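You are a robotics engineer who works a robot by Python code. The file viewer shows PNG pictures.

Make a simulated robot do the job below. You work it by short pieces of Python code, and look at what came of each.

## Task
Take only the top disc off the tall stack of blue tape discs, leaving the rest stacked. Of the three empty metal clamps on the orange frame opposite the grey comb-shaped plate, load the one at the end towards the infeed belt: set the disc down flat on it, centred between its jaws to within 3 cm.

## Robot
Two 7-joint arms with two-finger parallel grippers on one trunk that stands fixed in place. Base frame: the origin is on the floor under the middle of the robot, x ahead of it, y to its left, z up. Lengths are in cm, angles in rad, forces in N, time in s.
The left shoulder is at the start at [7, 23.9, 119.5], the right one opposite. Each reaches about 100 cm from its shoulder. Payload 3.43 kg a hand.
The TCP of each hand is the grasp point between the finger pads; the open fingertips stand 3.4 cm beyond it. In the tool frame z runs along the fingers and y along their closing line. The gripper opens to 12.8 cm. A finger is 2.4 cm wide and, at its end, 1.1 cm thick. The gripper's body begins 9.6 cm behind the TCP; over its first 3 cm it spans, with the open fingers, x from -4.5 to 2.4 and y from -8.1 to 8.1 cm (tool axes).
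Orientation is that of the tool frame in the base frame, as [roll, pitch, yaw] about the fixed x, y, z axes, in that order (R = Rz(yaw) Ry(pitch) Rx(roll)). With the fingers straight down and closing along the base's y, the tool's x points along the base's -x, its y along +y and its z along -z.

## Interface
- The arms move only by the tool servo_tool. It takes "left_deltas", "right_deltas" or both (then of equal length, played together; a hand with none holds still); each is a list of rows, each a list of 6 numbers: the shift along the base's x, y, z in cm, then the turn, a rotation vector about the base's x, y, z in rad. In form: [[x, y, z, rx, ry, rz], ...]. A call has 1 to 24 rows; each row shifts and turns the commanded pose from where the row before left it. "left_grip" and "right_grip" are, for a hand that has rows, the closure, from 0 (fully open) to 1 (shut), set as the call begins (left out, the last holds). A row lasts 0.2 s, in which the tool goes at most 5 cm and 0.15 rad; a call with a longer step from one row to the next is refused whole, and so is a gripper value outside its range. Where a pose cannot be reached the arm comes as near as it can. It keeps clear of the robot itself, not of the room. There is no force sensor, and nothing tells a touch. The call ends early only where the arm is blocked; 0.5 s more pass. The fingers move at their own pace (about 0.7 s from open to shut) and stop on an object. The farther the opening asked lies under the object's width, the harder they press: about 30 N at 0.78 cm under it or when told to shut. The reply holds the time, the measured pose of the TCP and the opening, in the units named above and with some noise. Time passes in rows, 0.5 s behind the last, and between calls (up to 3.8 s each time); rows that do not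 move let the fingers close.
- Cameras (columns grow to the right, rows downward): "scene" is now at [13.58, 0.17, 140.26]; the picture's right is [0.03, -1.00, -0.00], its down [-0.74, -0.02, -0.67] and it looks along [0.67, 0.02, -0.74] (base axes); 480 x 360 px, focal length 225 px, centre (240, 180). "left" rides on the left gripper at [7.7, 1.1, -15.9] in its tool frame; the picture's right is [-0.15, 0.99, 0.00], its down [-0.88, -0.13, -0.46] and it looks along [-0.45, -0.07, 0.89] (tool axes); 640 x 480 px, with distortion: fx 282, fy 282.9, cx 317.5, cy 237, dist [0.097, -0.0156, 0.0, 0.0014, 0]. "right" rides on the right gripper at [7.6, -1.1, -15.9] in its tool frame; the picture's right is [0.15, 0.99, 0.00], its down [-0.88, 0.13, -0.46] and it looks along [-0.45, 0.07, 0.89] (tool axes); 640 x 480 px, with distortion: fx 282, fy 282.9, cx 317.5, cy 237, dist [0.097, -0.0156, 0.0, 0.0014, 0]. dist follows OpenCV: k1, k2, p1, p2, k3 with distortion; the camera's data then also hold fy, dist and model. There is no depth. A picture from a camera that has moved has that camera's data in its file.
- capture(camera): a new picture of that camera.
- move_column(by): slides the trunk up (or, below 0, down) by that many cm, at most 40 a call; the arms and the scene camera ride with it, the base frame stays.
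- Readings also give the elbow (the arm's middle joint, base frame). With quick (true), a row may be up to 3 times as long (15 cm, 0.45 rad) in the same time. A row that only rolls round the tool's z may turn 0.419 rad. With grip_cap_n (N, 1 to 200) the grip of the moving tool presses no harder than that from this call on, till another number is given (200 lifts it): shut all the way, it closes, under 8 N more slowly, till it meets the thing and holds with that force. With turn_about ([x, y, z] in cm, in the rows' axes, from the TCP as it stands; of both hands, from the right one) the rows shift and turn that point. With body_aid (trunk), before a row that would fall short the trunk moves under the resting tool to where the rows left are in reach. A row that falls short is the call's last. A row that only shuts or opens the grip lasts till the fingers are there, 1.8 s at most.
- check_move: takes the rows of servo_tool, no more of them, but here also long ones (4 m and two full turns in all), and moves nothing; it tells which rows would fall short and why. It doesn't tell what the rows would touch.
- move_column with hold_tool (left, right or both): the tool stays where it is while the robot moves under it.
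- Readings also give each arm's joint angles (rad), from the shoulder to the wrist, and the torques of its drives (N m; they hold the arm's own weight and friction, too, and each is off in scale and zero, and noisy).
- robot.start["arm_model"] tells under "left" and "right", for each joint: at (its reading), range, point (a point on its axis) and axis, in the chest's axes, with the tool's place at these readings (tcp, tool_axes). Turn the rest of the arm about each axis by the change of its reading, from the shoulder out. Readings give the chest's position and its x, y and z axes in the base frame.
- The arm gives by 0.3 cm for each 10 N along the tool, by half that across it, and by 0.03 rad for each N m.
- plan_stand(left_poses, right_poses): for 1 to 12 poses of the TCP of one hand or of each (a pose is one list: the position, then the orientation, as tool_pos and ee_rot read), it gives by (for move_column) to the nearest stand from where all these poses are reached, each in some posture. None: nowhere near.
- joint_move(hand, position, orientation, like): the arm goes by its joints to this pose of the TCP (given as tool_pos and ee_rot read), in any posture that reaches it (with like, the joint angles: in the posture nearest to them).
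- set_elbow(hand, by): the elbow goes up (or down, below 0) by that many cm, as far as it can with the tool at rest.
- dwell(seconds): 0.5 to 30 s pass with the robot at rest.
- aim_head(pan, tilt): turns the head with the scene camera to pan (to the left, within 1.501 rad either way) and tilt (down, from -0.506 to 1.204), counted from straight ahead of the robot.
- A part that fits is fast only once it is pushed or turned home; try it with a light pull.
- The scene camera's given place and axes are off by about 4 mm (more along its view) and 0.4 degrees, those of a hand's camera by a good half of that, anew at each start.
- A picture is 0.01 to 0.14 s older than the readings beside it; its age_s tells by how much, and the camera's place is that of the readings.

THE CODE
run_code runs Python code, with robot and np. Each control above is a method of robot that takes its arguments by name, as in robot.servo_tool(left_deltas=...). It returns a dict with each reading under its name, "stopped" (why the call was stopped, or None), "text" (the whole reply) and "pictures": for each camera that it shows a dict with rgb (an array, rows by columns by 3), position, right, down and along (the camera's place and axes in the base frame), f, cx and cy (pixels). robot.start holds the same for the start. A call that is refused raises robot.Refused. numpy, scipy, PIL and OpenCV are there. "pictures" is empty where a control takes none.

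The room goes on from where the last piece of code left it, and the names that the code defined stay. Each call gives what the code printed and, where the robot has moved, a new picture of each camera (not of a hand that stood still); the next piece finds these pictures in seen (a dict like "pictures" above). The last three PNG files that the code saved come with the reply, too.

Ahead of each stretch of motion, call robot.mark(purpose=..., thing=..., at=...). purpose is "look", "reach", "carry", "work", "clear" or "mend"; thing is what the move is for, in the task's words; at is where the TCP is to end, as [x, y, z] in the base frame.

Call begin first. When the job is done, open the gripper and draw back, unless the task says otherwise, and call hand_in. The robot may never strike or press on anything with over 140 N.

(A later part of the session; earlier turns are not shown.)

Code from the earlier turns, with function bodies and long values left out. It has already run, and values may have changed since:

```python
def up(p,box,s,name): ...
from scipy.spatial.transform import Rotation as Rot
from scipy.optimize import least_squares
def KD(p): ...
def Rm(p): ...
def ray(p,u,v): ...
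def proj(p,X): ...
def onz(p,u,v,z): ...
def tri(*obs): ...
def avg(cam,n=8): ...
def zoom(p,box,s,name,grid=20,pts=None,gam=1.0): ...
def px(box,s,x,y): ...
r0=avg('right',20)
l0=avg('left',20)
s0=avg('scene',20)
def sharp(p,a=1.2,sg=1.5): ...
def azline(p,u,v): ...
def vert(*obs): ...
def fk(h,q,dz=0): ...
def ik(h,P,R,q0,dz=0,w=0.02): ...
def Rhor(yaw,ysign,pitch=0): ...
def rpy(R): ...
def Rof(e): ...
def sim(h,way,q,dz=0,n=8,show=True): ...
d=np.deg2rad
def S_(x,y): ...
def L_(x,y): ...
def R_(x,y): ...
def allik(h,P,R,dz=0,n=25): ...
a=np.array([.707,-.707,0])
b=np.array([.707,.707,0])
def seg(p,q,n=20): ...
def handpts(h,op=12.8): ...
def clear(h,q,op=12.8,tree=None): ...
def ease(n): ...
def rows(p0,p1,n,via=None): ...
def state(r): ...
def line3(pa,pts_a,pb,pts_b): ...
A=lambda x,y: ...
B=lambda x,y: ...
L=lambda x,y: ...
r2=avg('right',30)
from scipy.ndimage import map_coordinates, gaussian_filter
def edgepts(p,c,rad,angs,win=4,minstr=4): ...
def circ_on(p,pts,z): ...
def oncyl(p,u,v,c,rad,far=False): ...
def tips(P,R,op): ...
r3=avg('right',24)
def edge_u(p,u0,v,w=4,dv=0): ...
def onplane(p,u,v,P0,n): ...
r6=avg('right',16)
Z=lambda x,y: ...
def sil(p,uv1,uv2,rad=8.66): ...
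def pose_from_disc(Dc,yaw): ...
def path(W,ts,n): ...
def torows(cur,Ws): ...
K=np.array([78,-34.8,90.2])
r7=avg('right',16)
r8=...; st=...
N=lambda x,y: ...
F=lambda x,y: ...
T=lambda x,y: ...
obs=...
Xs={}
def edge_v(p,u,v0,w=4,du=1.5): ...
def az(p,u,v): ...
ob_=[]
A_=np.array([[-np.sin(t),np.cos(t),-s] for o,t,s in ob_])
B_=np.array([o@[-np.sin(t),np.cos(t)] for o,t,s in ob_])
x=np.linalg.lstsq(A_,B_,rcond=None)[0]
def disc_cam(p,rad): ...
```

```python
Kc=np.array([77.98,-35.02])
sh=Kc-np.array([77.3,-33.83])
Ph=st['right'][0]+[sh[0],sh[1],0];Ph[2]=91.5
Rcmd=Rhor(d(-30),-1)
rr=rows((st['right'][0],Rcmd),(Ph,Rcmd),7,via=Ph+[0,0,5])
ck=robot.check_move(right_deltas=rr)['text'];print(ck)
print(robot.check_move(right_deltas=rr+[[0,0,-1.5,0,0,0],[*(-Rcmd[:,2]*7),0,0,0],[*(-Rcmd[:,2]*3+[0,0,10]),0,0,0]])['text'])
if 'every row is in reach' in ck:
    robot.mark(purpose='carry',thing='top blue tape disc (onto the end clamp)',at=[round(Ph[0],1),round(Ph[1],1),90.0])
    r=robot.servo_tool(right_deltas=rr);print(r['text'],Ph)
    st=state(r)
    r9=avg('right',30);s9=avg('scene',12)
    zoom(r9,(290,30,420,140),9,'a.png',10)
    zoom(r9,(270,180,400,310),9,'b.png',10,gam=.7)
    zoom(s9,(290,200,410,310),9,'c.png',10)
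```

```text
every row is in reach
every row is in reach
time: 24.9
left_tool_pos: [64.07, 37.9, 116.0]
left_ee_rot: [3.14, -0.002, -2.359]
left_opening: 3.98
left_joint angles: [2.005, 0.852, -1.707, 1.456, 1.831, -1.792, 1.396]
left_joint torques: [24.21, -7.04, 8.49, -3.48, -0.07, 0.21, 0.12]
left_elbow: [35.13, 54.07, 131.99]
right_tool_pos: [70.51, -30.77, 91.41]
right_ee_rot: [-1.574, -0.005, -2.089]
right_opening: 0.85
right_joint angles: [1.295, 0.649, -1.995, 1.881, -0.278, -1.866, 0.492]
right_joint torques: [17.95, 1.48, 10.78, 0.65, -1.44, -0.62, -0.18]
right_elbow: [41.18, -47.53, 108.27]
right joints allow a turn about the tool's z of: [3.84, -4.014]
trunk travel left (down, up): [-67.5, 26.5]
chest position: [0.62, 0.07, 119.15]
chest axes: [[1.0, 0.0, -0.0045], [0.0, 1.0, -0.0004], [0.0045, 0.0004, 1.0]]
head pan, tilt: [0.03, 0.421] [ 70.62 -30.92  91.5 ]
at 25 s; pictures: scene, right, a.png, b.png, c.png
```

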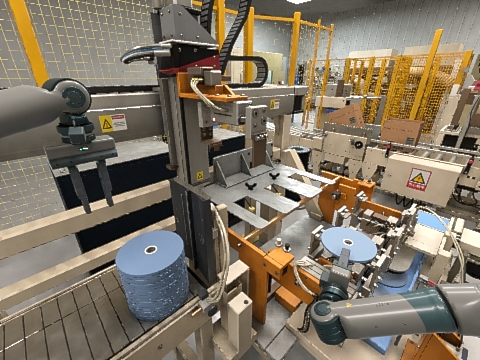

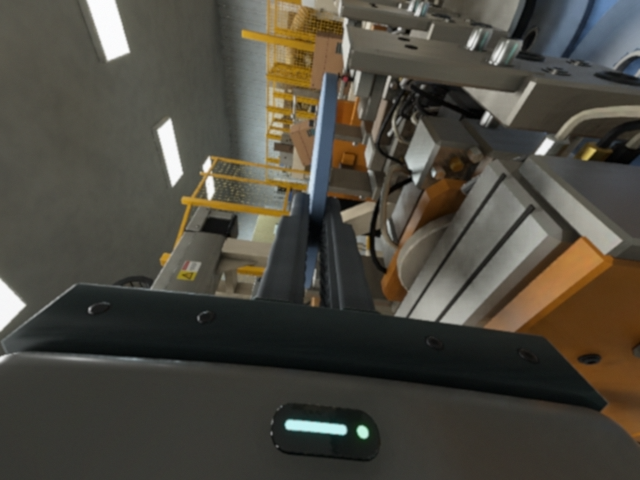

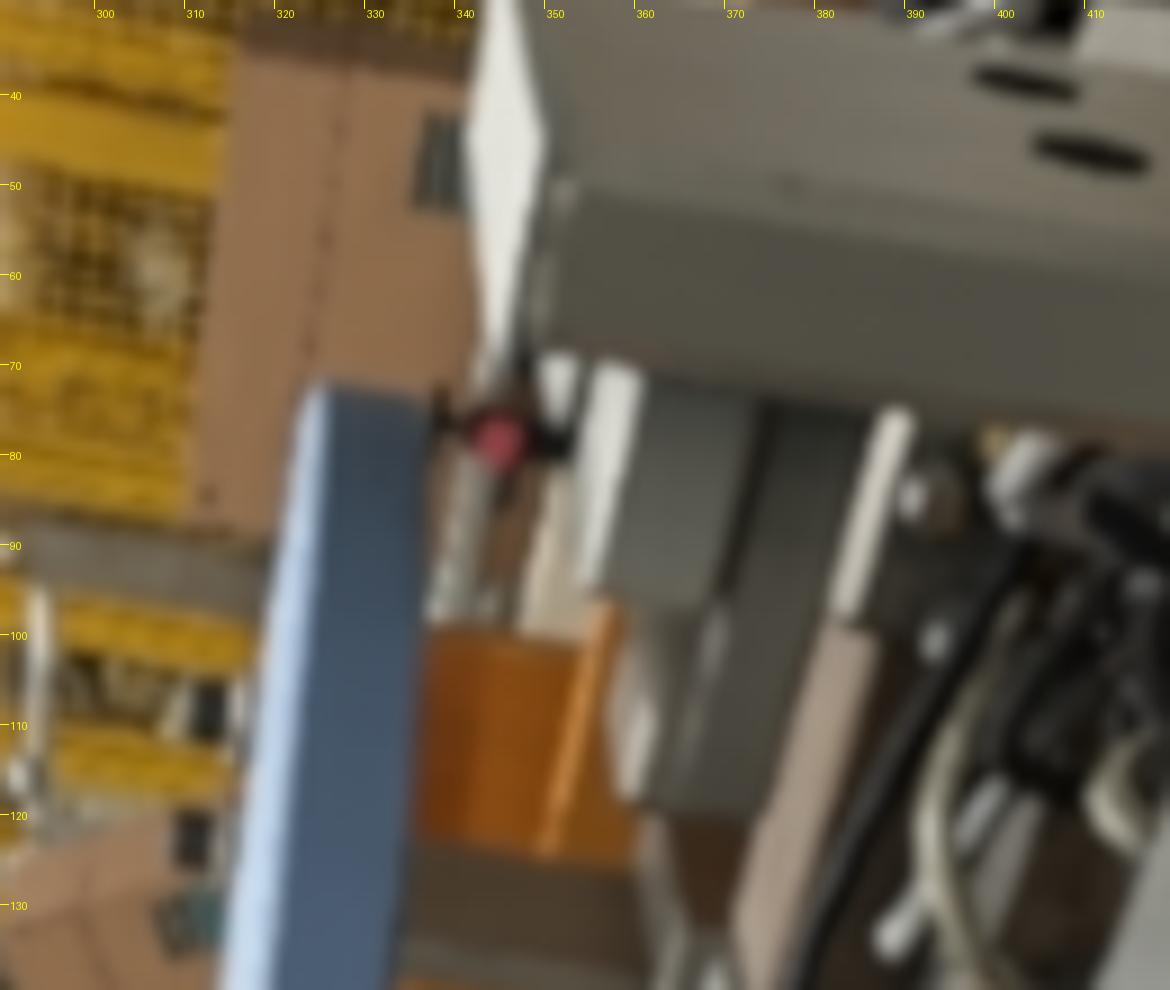

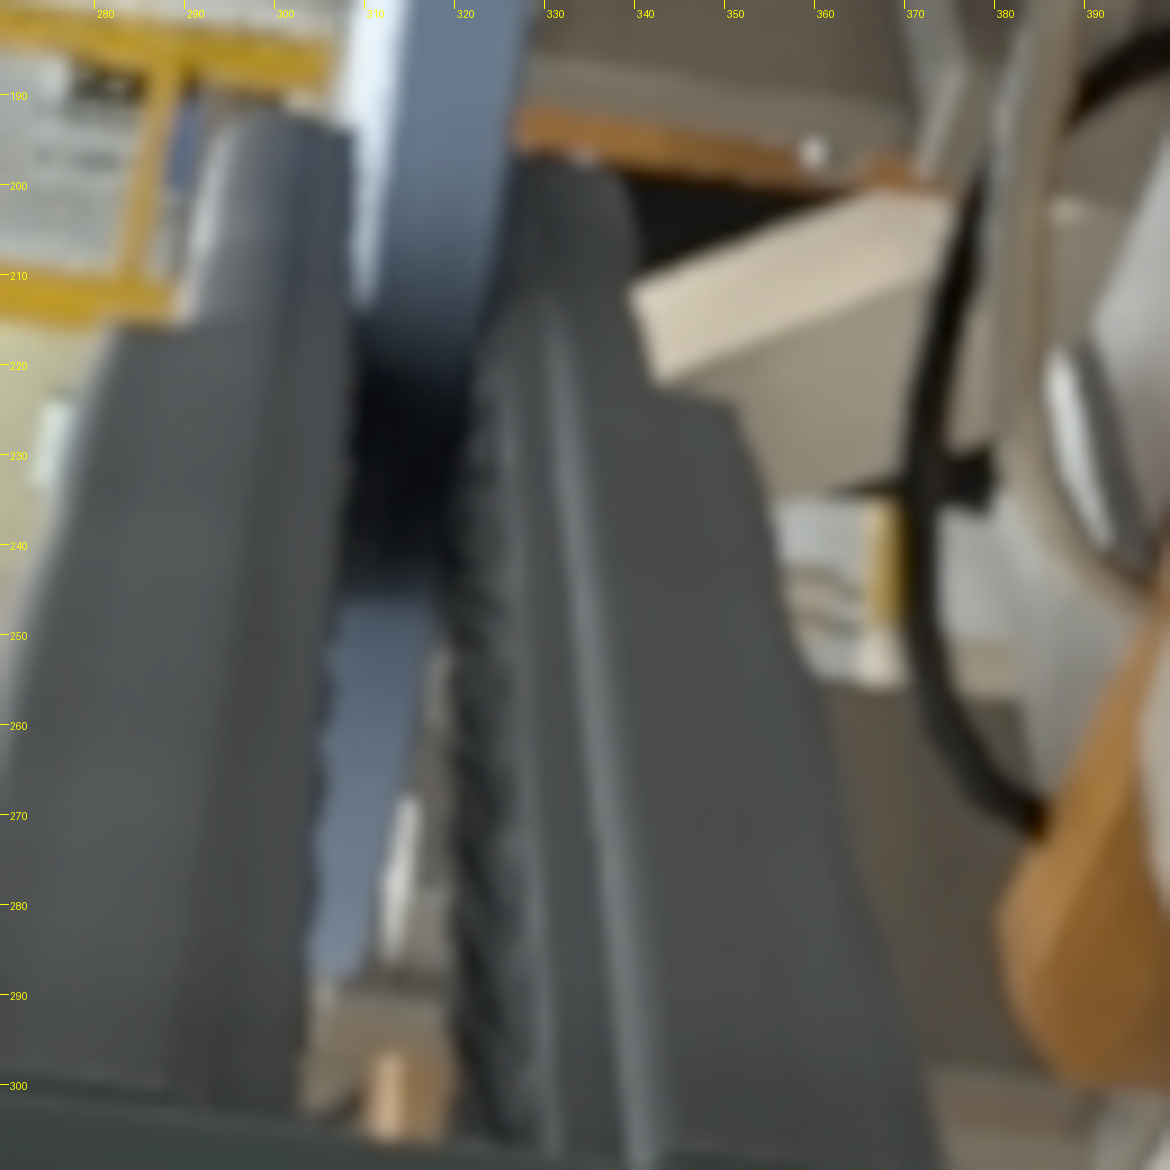

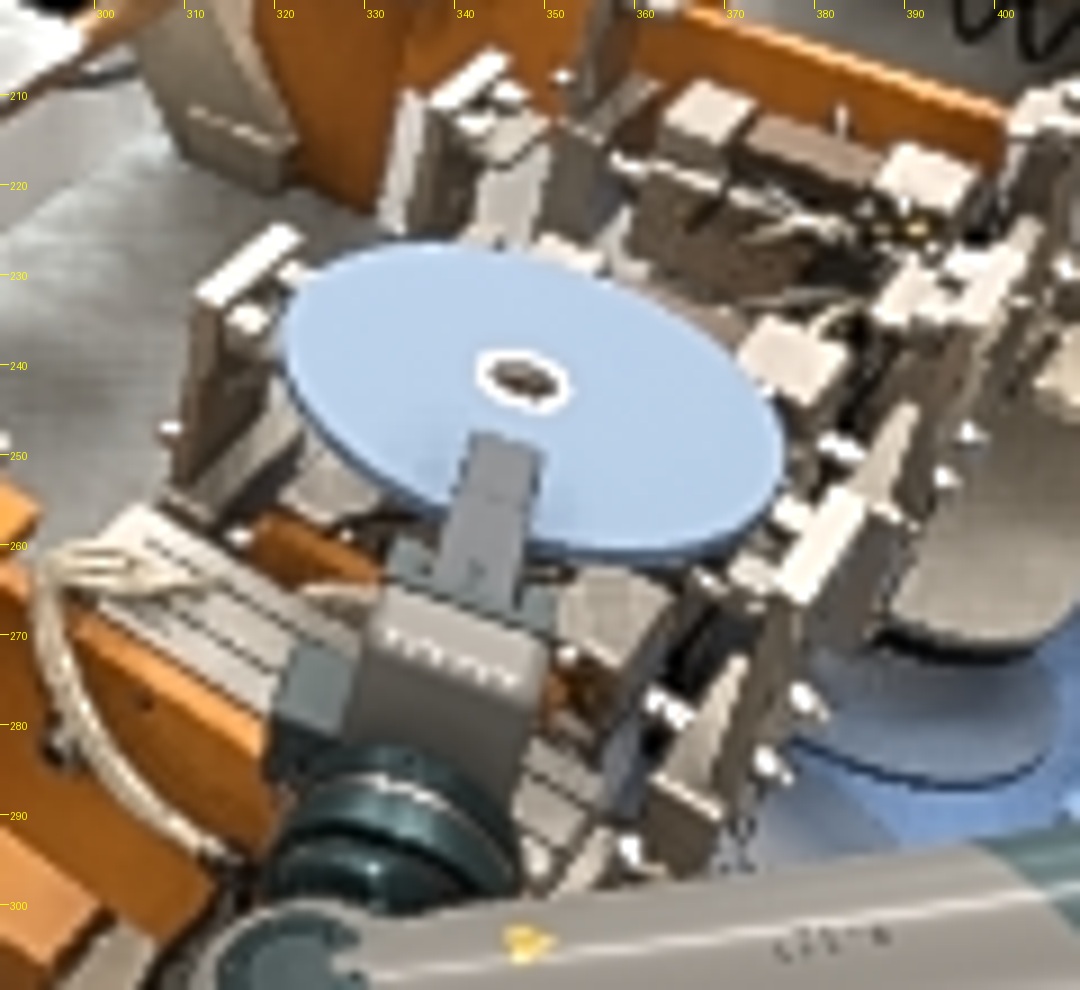

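```python
# symmetric clamp model, fitted to the start view, the high view and this view
names='cx cy yaw lip_b lip_a lip_z blk_b blk_a0 blk_a1 blk_z blk_b1 bar_b0 bar_b1 bar_a bar_z'.split()
x0=np.array([77.98,-35.02,0,7.5,2.48,89.55,8.8,1.3,2.6,90.45,10.2,10.2,11.3,3.35,91.44])
def mp(x,key):
    m=dict(zip(names,x));t=d(-45)+m['yaw'];A=np.array([np.cos(t),np.sin(t)]);B=np.array([-np.sin(t),np.cos(t)])
    sd,part,c=key.split();s=-1 if sd=='n' else 1
    if part=='lip': aa,bb,z=(m['lip_a'] if c=='f' else -m['lip_a']),m['lip_b'],m['lip_z']
    elif part=='bar': aa,bb,z=(m['bar_a'] if c[1]=='f' else -m['bar_a']),(m['bar_b1'] if c[0]=='o' else m['bar_b0']),m['bar_z']
    else:
        aa={'blk1f':m['blk_a1'],'blk1i':m['blk_a0'],'blk2f':-m['blk_a0'],'blk2i':-m['blk_a1']}[part+c[0]];bb=m['blk_b1'] if c[-1]=='o' else m['blk_b'];z=m['blk_z']
    return np.r_[np.array([m['cx'],m['cy']])+aa*A+s*bb*B,z]
U=lambda x,y:px((290,30),9,x,y);V=lambda x,y:px((270,180),9,x,y)
o9={'n bar oi':U(546,135),'n bar if':U(463,135),'n bar ii':U(499,362),'n blk2 i':U(596,598),'n lip i':U(662,812),'f blk2 f':V(412,793),'f blk2 io':V(388,965)}
o8={k:v[0][1:] for k,v in obs.items()};o0={k:v[1][1:] for k,v in obs.items()}
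o8['f blk2 io']=F(432,832)[1:];o0['f blk2 io']=T(932,1032)[1:];o8['f blk1 io']=F(358,465)[1:];o0['f blk1 io']=T(840,1088)[1:]
o0['f blk1 io']=T(840,1088)[1:];o0['f blk2 io']=T(977,997)[1:]
def adj(p,w):
    q=dict(p);R=Rot.from_rotvec(w[3:]).as_matrix();q['position']=np.array(p['position'])+w[:3]
    for k in('right','down','along'):q[k]=R@np.array(p[k])
    return q
def resid(y):
    x=y[:15];out=[]
    for i,(p,o) in enumerate([(r0,o0),(r8,o8),(r9,o9)]):
        w=y[15+6*i:21+6*i];q=adj(p,w)
        for k,uv in o.items(): out+=list((proj(q,mp(x,k))[0]-uv)/.6)
        out+=list(w[:3]/(.2,.1,.02)[i])+list(w[3:]/(.005,.002,.0004)[i])
    return np.array(out)
sol=least_squares(resid,np.r_[x0,np.zeros(18)],loss='soft_l1');xm=sol.x[:15]
print(dict(zip(names,xm.round(3))),sol.x[15:].round(3))
q9=adj(r9,sol.x[27:])
for k,uv in o9.items(): print(k,(proj(q9,mp(xm,k))[0]-uv).round(1))
v1=edge_v(r9,330.5,73);v2=V(335,980)[1];print(v1,v2,edge_v(r9,307,288,du=.7))
for rad in(8.6,8.7,8.8):
    c=sil(q9,(330.5,v1),(307,288.2),rad);e=np.r_[c-xm[:2],0];print(rad,c.round(2),'a',(e@a).round(2),'b',(e@b).round(2))
c=sil(q9,(330.5,v1),(307,288.2),8.7)
for nm,pts in{'top':[(326,82),(323.5,105),(320.5,135),(314,185),(312,205)],'bot':[(337.5,82),(336,105),(333,135),(328,185),(316,255),(312,277)]}.items():
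    print(nm,[oncyl(q9,edge_u(r9,u,v,2.5),v,c,8.7)[2].round(2) for u,v in pts])
allk=list(o0.keys())
pp=np.vstack([proj(q9,[mp(xm,k) for k in allk])])
zoom(r9,(290,15,420,140),9,'a.png',10,pts=pp,gam=.7)
zoom(r9,(290,235,350,305),14,'b.png',10,pts=pp,gam=.7)
```

```text
{'cx': np.float64(78.309), 'cy': np.float64(-34.887), 'yaw': np.float64(-0.001), 'lip_b': np.float64(7.585), 'lip_a': np.float64(2.585), 'lip_z': np.float64(89.282), 'blk_b': np.float64(8.915), 'blk_a0': np.float64(1.229), 'blk_a1': np.float64(2.725), 'blk_z': np.float64(90.208), 'blk_b1': np.float64(10.262), 'bar_b0': np.float64(10.27), 'bar_b1': np.float64(11.43), 'bar_a': np.float64(3.391), 'bar_z': np.float64(91.166)} [ 0.058  0.102  0.043  0.004 -0.003 -0.003  0.029  0.038 -0.092  0.003
  0.002  0.    -0.002 -0.002  0.002 -0.     0.    -0.   ]
n bar oi [-0.5 -0.7]
n bar if [1.  0.5]
n bar ii [-0.2  0.2]
n blk2 i [-0.7 -0.2]
n lip i [0.8 0.1]
f blk2 f [-0.   0.2]
f blk2 io [ 0.3 -0.2]
72.77999999999979 288.3888888888889 288.530000000001
8.6 [ 77.62 -34.95] a -0.45 b -0.53
8.7 [ 77.9  -35.01] a -0.2 b -0.37
8.8 [ 78.19 -35.07] a 0.05 b -0.22
top [np.float64(92.09), np.float64(92.09), np.float64(92.07), np.float64(92.04), np.float64(92.0)]
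bot [np.float64(91.14), np.float64(91.28), np.float64(91.33), np.float64(91.27), np.float64(91.07), np.float64(91.14)]
at 25 s; pictures: a.png, b.png
```

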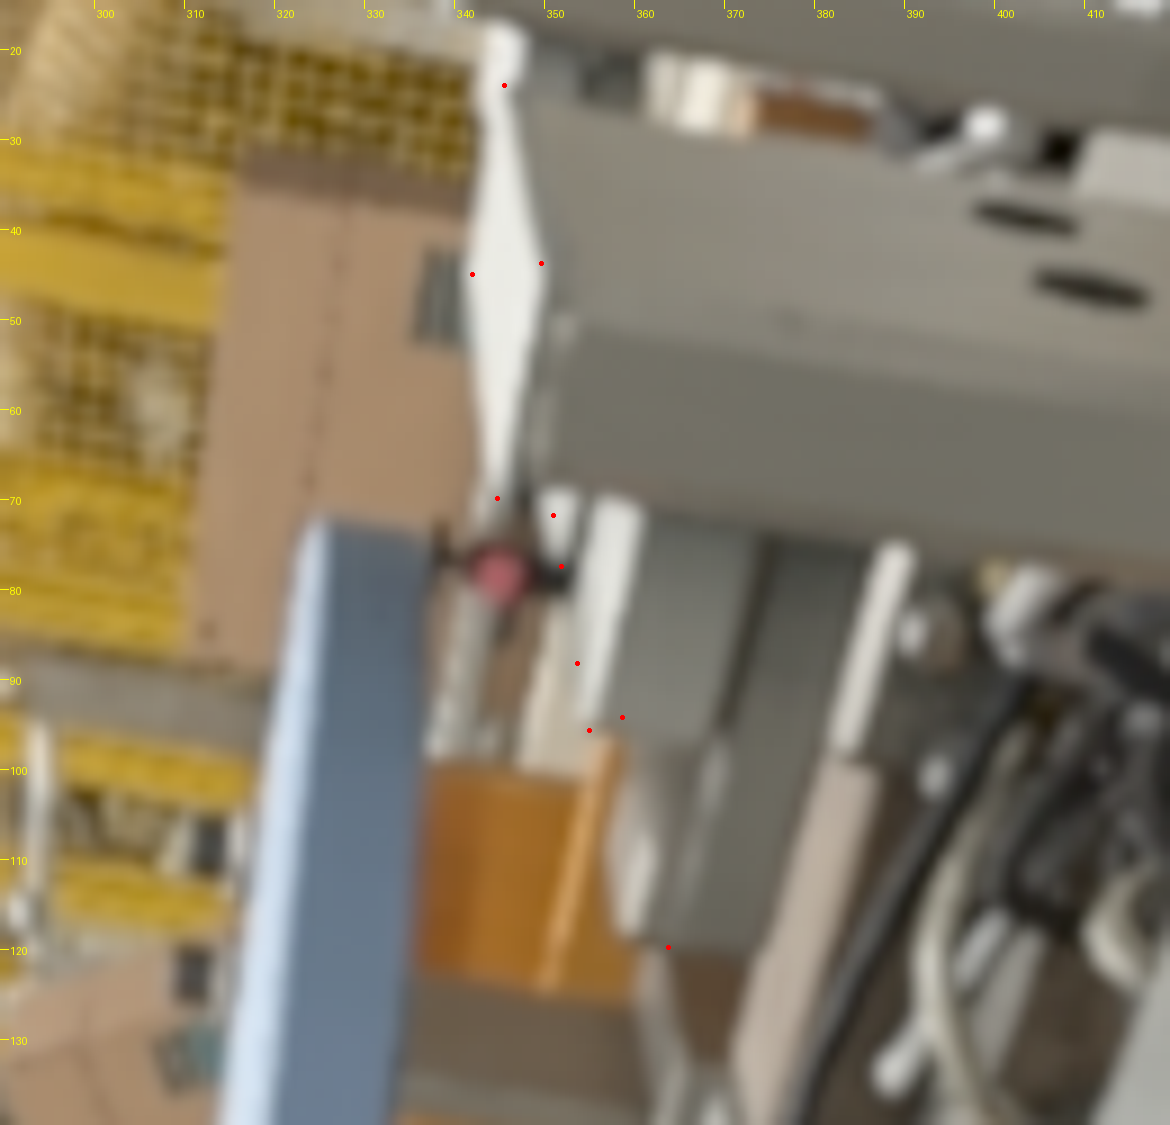

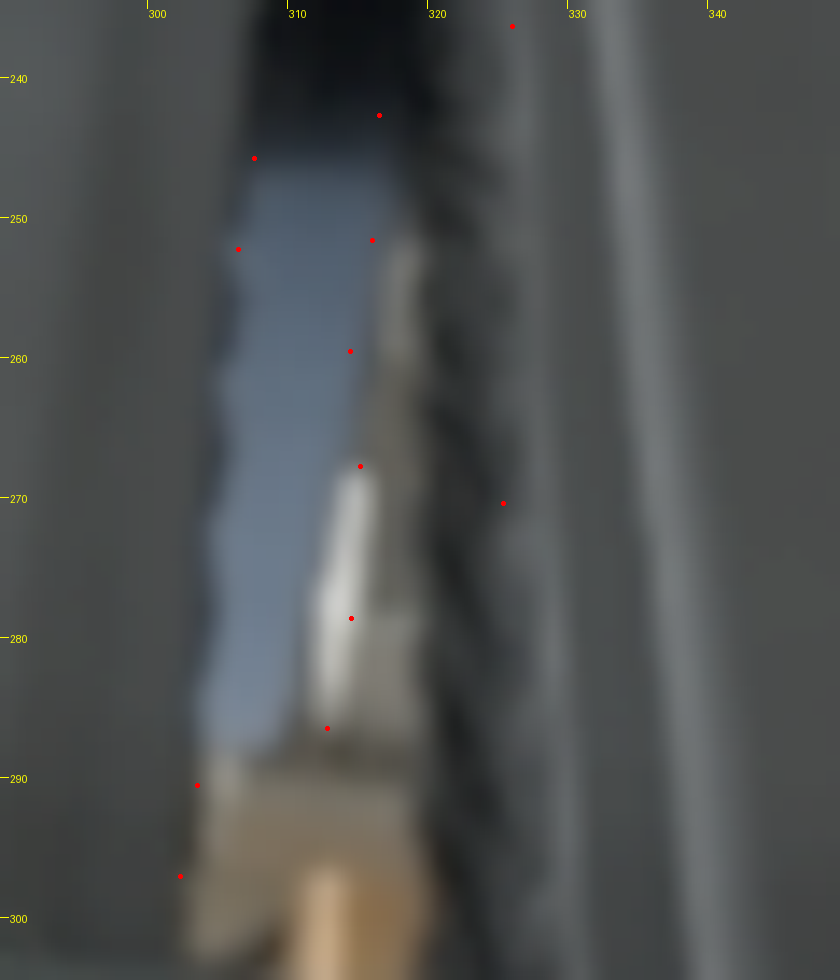

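```python
s9=avg('scene',30)
keys=[f'{s} bar {c}' for s in'nf' for c in('of','oi','ii','if')]
pp=proj(s9,[mp(xm,k) for k in keys]+[np.r_[c,92.07]])
zoom(s9,(302,218,392,275),14,'a.png',10,pts=pp,gam=1.4)
print(dict(zip(keys,pp.round(1).tolist())),pp[-1])
# bright top faces: centroids
g=s9['rgb'].astype(float)
def blob(box,thr):
    u0,v0,u1,v1=box;w=np.clip(g[v0:v1,u0:u1].min(2)-thr,0,None);vv,uu=np.mgrid[v0:v1,u0:u1];return (w*uu).sum()/w.sum(),(w*vv).sum()/w.sum()
print(blob((340,236,356,248),215))
```

```text
{'n bar of': [386.2, 256.0], 'n bar oi': [379.0, 267.0], 'n bar ii': [374.9, 264.9], 'n bar if': [382.2, 254.1], 'f bar of': [320.9, 225.4], 'f bar oi': [311.7, 232.8], 'f bar ii': [314.6, 234.2], 'f bar if': [323.7, 226.7]} [347.71208468 242.30074637]
(np.float64(347.4406614785992), np.float64(241.71303501945525))
at 25 s; pictures: a.png
```

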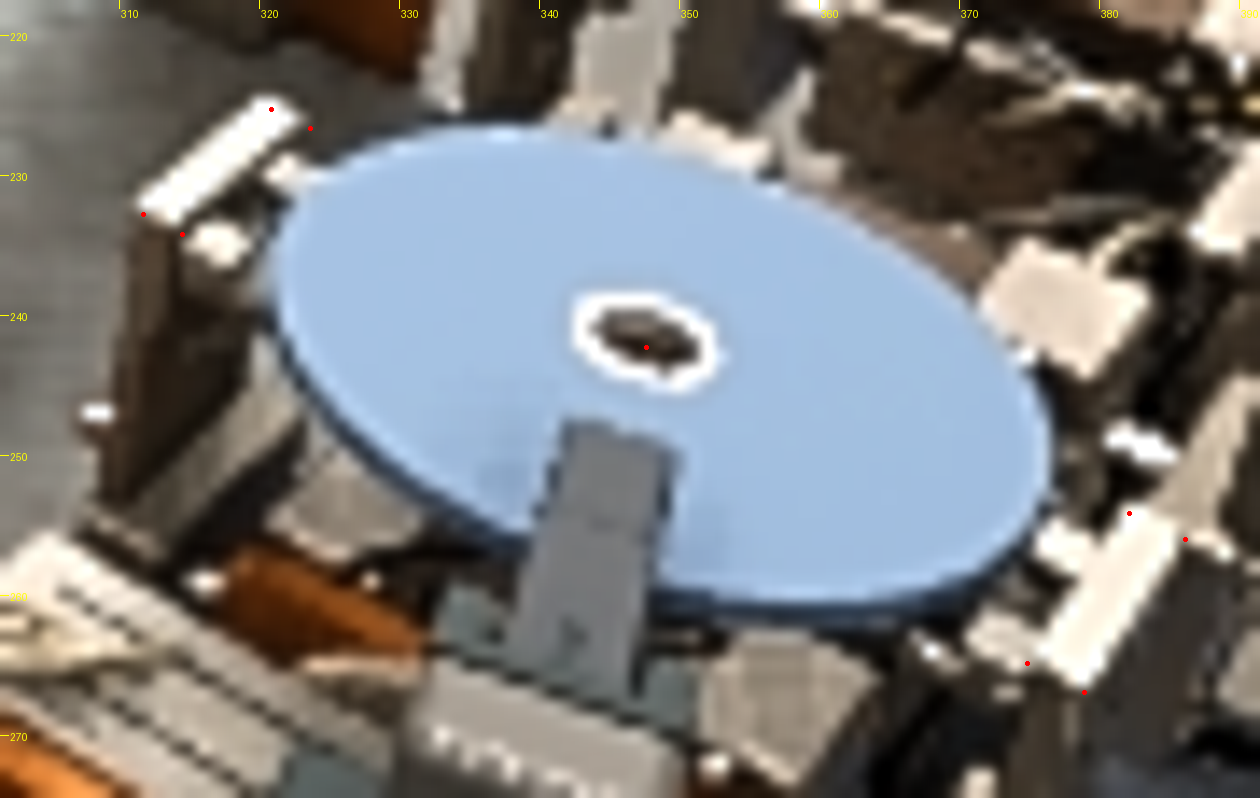

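```python
sh=b*0.35+a*0.15
rr=[[*(sh*.6+[0,0,-.1]),0,0,0],[*(sh*.4+[0,0,-.25]),0,0,0],[0,0,-.35,0,0,0],[0,0,-.4,0,0,0],[0,0,-.35,0,0,0],[0,0,-.25,0,0,0],[0,0,-.15,0,0,0]]
robot.mark(purpose='carry',thing='top blue tape disc (set it on the end clamp)',at=(st['right'][0]+sh+[0,0,-1.85]).round(1).tolist())
r=robot.servo_tool(right_deltas=rr);print(r['text'])
st=state(r)
r10=avg('right',24);s10=avg('scene',16)
pp=proj(r10,[mp(xm,k) for k in allk])
zoom(r10,(290,15,420,140),9,'a.png',10,pts=pp,gam=.7)
zoom(r10,(280,235,350,305),12,'b.png',10,pts=pp,gam=.7)
zoom(s10,(302,218,392,285),13,'c.png',10,gam=1.2)
```

```text
time: 26.8
left_tool_pos: [64.07, 37.9, 115.99]
left_ee_rot: [3.14, -0.002, -2.359]
left_opening: 3.98
left_joint angles: [2.005, 0.852, -1.707, 1.456, 1.831, -1.792, 1.396]
left_joint torques: [24.48, -6.89, 9.08, -3.18, -0.04, 0.18, 0.18]
left_elbow: [35.13, 54.07, 131.99]
right_tool_pos: [70.85, -30.7, 89.55]
right_ee_rot: [-1.572, -0.004, -2.09]
right_opening: 0.85
right_joint angles: [1.265, 0.634, -1.993, 1.834, -0.291, -1.848, 0.511]
right_joint torques: [17.39, 0.8, 10.61, 0.57, -1.64, -0.63, -0.24]
right_elbow: [41.07, -46.83, 107.33]
right joints allow a turn about the tool's z of: [3.665, -4.014]
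trunk travel left (down, up): [-67.5, 26.5]
chest position: [0.62, 0.07, 119.15]
chest axes: [[1.0, 0.0, -0.0045], [0.0, 1.0, -0.0004], [0.0045, 0.0004, 1.0]]
head pan, tilt: [0.03, 0.421]
at 27 s; pictures: scene, right, a.png, b.png, c.png
```

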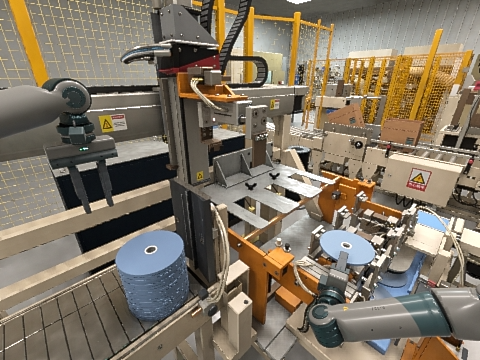

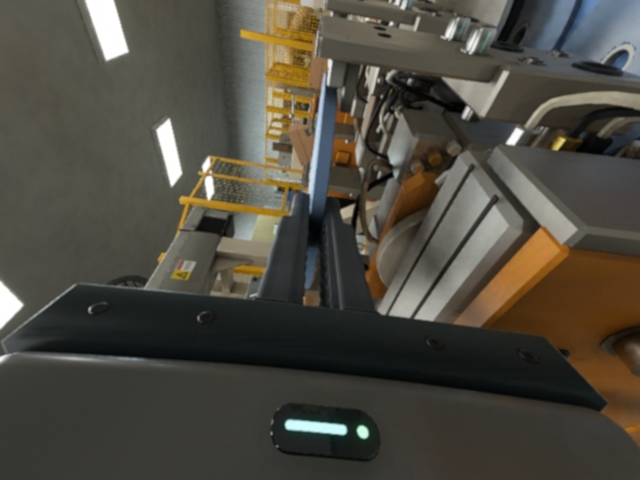

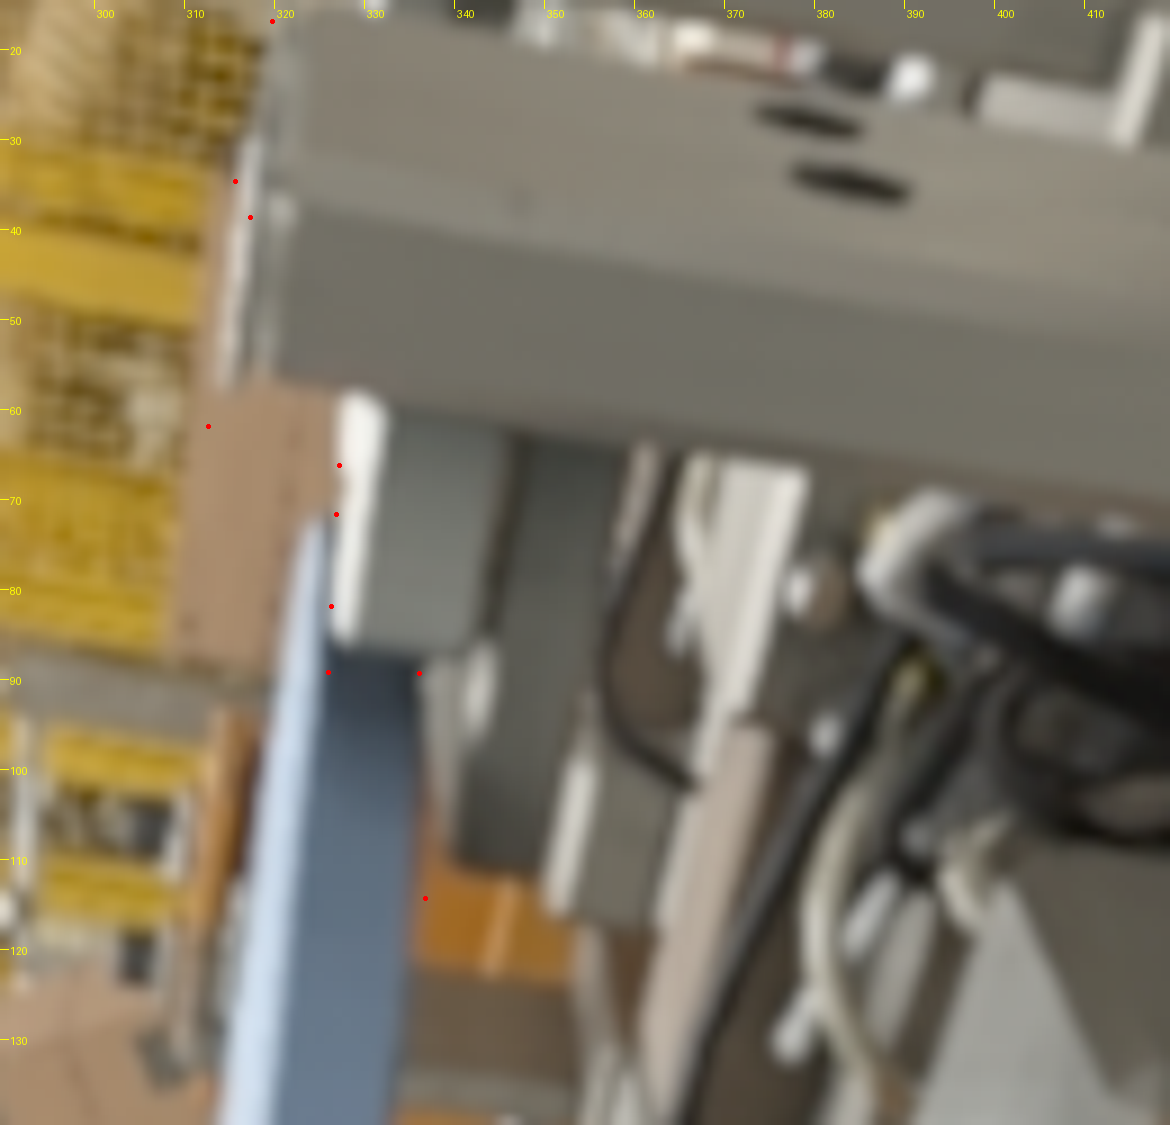

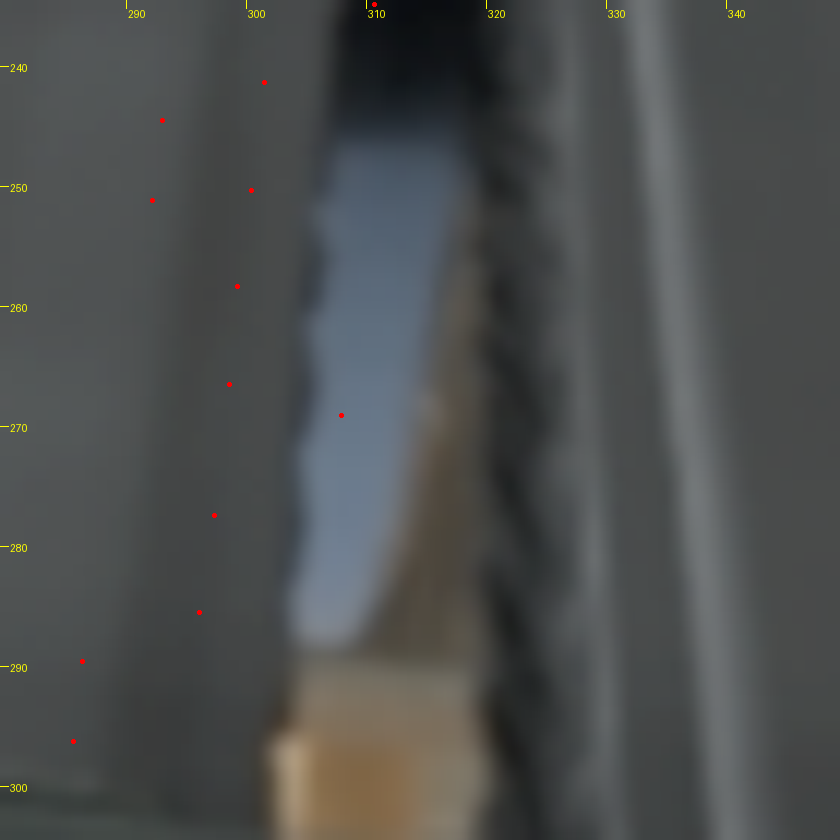

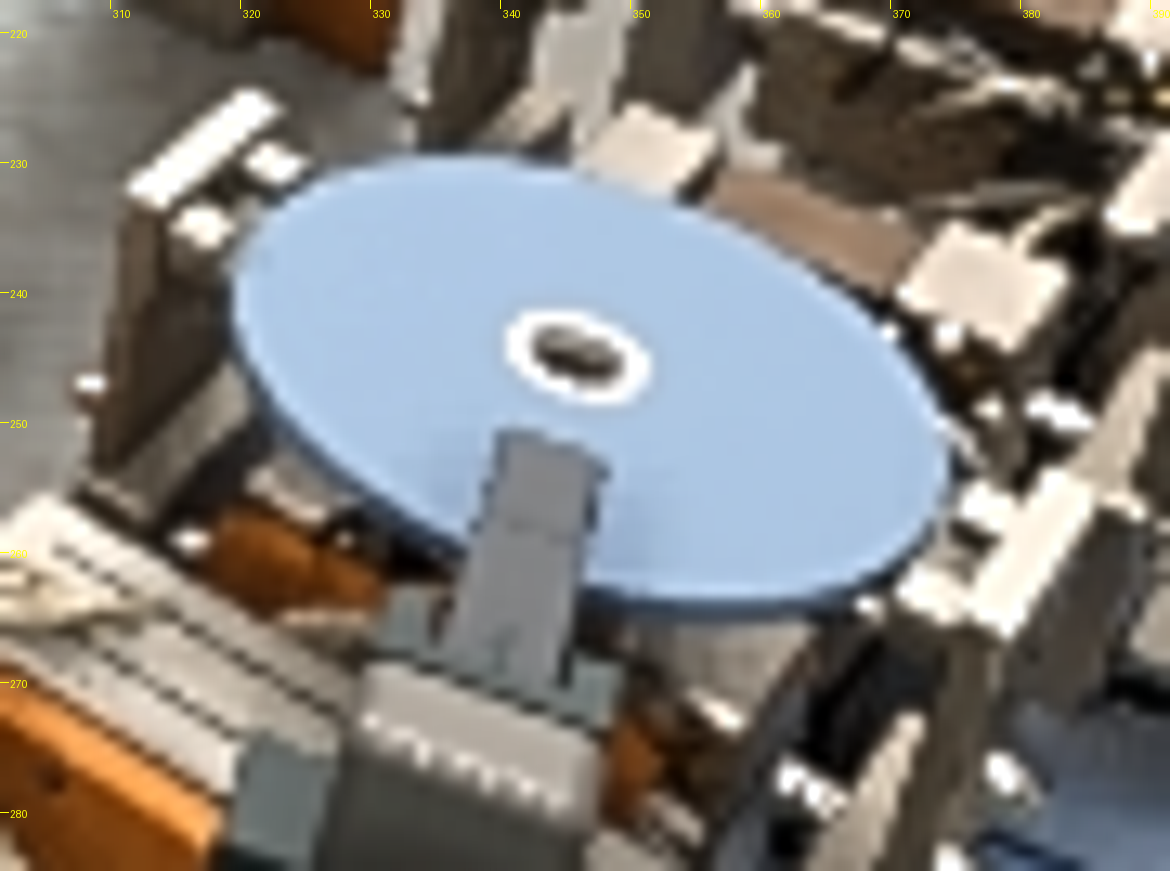

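```python
r=robot.servo_tool(right_deltas=[[0,0,-.12,0,0,0],[0,0,-.08,0,0,0]]);print(r['right_tool_pos'],r['right_ee_rot'],r['right_joint torques'])
r11=avg('right',12)
st=state(r)
robot.mark(purpose='clear',thing='blue tape disc on the end clamp',at=st['right'][0].round(1).tolist())
r=robot.servo_tool(right_deltas=[[0]*6],right_grip=0.84);print(r['text'])
st=state(r)
r12=avg('right',20);s12=avg('scene',12)
zoom(r11,(280,40,380,310),4.5,'a.png',10,gam=.7)
zoom(r12,(280,40,380,310),4.5,'b.png',10,gam=.7)
zoom(s12,(302,218,392,285),13,'c.png',10,gam=1.2)
```

```text
[70.83, -30.79, 89.61] [-1.57, 0.002, -2.088] [16.92, 1.47, 9.67, 0.18, -1.08, -0.66, -0.35]
time: 28.0
left_tool_pos: [64.07, 37.91, 115.99]
left_ee_rot: [3.14, -0.002, -2.359]
left_opening: 3.98
left_joint angles: [2.004, 0.852, -1.707, 1.454, 1.831, -1.792, 1.395]
left_joint torques: [24.48, -6.49, 8.25, -3.06, 0.0, 0.16, 0.15]
left_elbow: [35.06, 54.02, 131.6]
right_tool_pos: [70.85, -30.74, 89.61]
right_ee_rot: [-1.569, 0.001, -2.096]
right_opening: 2.03
right_joint angles: [1.26, 0.628, -1.988, 1.824, -0.293, -1.854, 0.515]
right_joint torques: [16.71, 1.29, 9.7, 0.71, -0.97, -0.54, -0.33]
right_elbow: [41.55, -46.66, 106.72]
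right joints allow a turn about the tool's z of: [3.665, -4.014]
trunk travel left (down, up): [-67.5, 26.5]
chest position: [0.59, 0.09, 119.15]
chest axes: [[1.0, 0.0, -0.0043], [0.0, 1.0, -0.0006], [0.0043, 0.0006, 1.0]]
head pan, tilt: [0.03, 0.421]
at 28 s; pictures: scene, right, a.png, b.png, c.png
```

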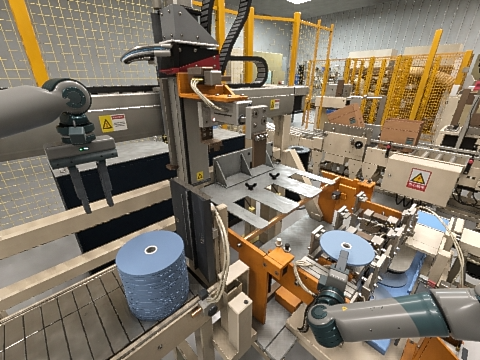

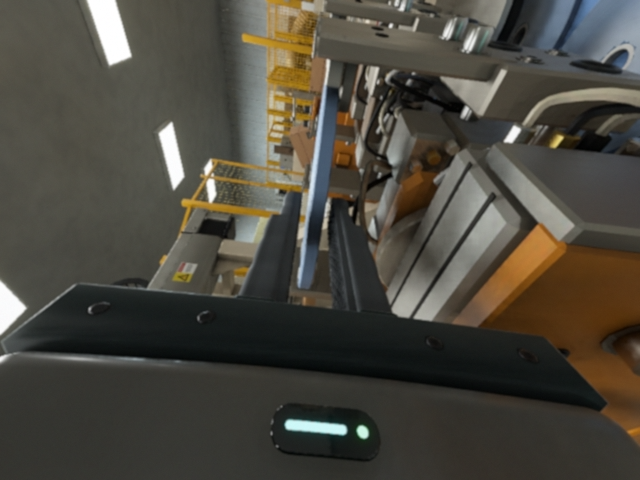

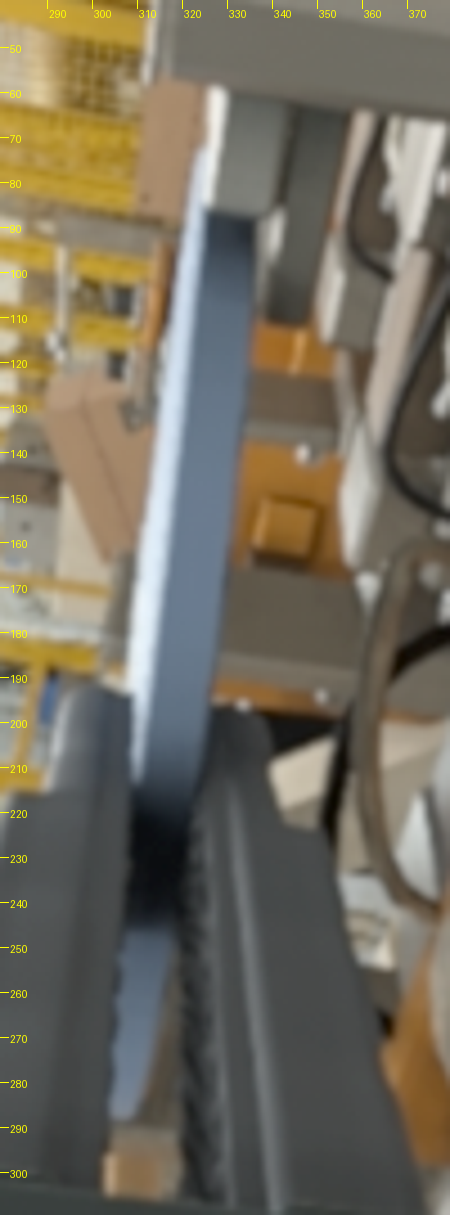

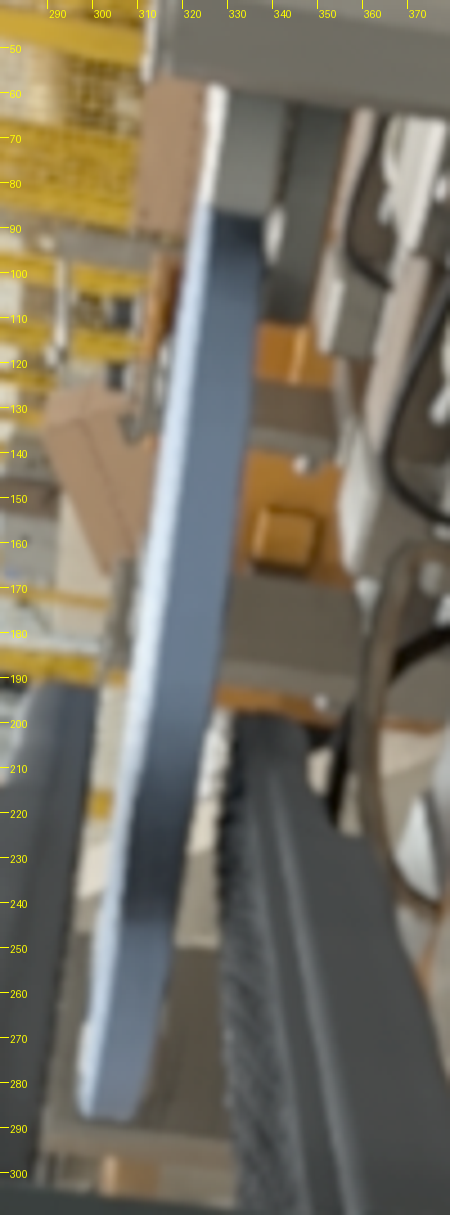

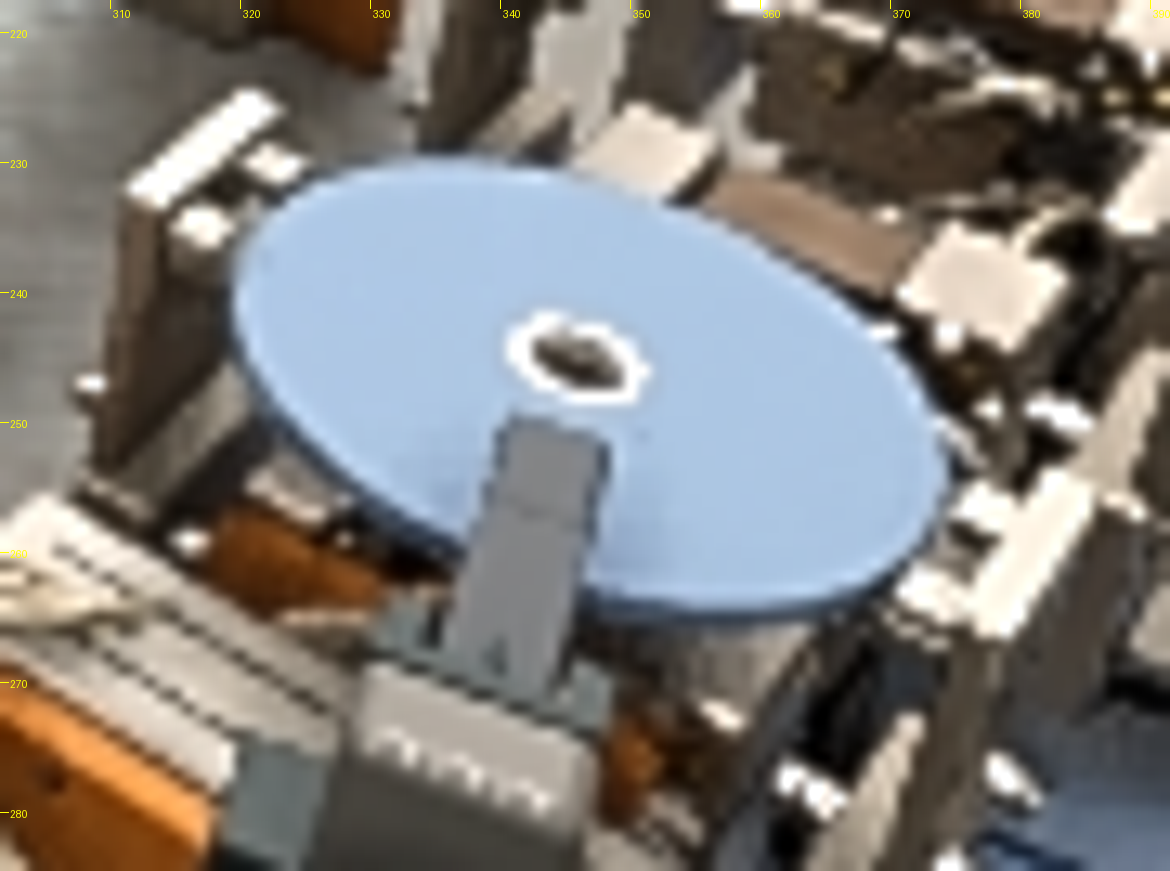

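```python
dv=Rcmd[:,2]
rr1=[[*(-dv*x+[0,0,z]),0,0,0] for x,z in[(.9,0),(1.4,0),(1.7,0),(1.7,.1),(1.2,1.4),(.7,2.6),(.5,3)]]
rr2=[[*(-dv*x+[0,0,z]),0,0,w] for x,z,w in[(.5,2.4,.04),(.5,2.2,.05),(.5,1.7,.05),(.3,1,.03)]]
ck=robot.check_move(right_deltas=rr1+rr2)['text'];print(ck)
if 'every row is in reach' in ck:
    robot.mark(purpose='clear',thing='blue tape disc on the end clamp',at=(st['right'][0]+np.sum(rr1+rr2,0)[:3]).round(1).tolist())
    r=robot.servo_tool(right_deltas=rr1);print(r['stopped'],r['right_tool_pos'])
    if r['stopped'] is None:
        r=robot.servo_tool(right_deltas=rr2,left_deltas=[[0]*6]*4,right_grip=0,left_grip=0);print(r['text'])
    st=state(r)
    r13=avg('right',16);s13=avg('scene',16);l13=avg('left',6)
    zoom(r13,(330,0,600,330),4,'a.png',20,gam=.9)
    zoom(s13,(90,180,420,340),4,'b.png',20)
```

```text
every row is in reach
None [63.89, -26.63, 96.48]
time: 32.4
left_tool_pos: [64.05, 37.9, 116.05]
left_ee_rot: [-3.14, 0.001, -2.358]
left_opening: 12.79
left_joint angles: [2.0, 0.857, -1.709, 1.463, 1.826, -1.782, 1.398]
left_joint torques: [24.93, -5.48, 9.06, -2.78, 0.07, 0.05, 0.19]
left_elbow: [34.76, 53.96, 131.89]
right_tool_pos: [62.25, -25.51, 103.88]
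right_ee_rot: [-1.572, -0.004, -1.919]
right_opening: 12.78
right_joint angles: [0.991, 0.757, -1.403, 2.342, -0.503, -1.869, -0.119]
right_joint torques: [13.39, 4.44, 9.53, 2.48, -1.2, 0.21, -0.32]
right_elbow: [35.34, -51.06, 101.92]
left joints allow a turn about the tool's z of: [4.363, -1.571]
right joints allow a turn about the tool's z of: [4.363, -3.142]
trunk travel left (down, up): [-67.5, 26.5]
chest position: [0.39, 0.0, 119.59]
chest axes: [[1.0, 0.0, -0.0039], [0.0, 1.0, -0.0004], [0.0039, 0.0004, 1.0]]
head pan, tilt: [0.03, 0.421]
at 32 s; pictures: scene, right, left, a.png, b.png
```

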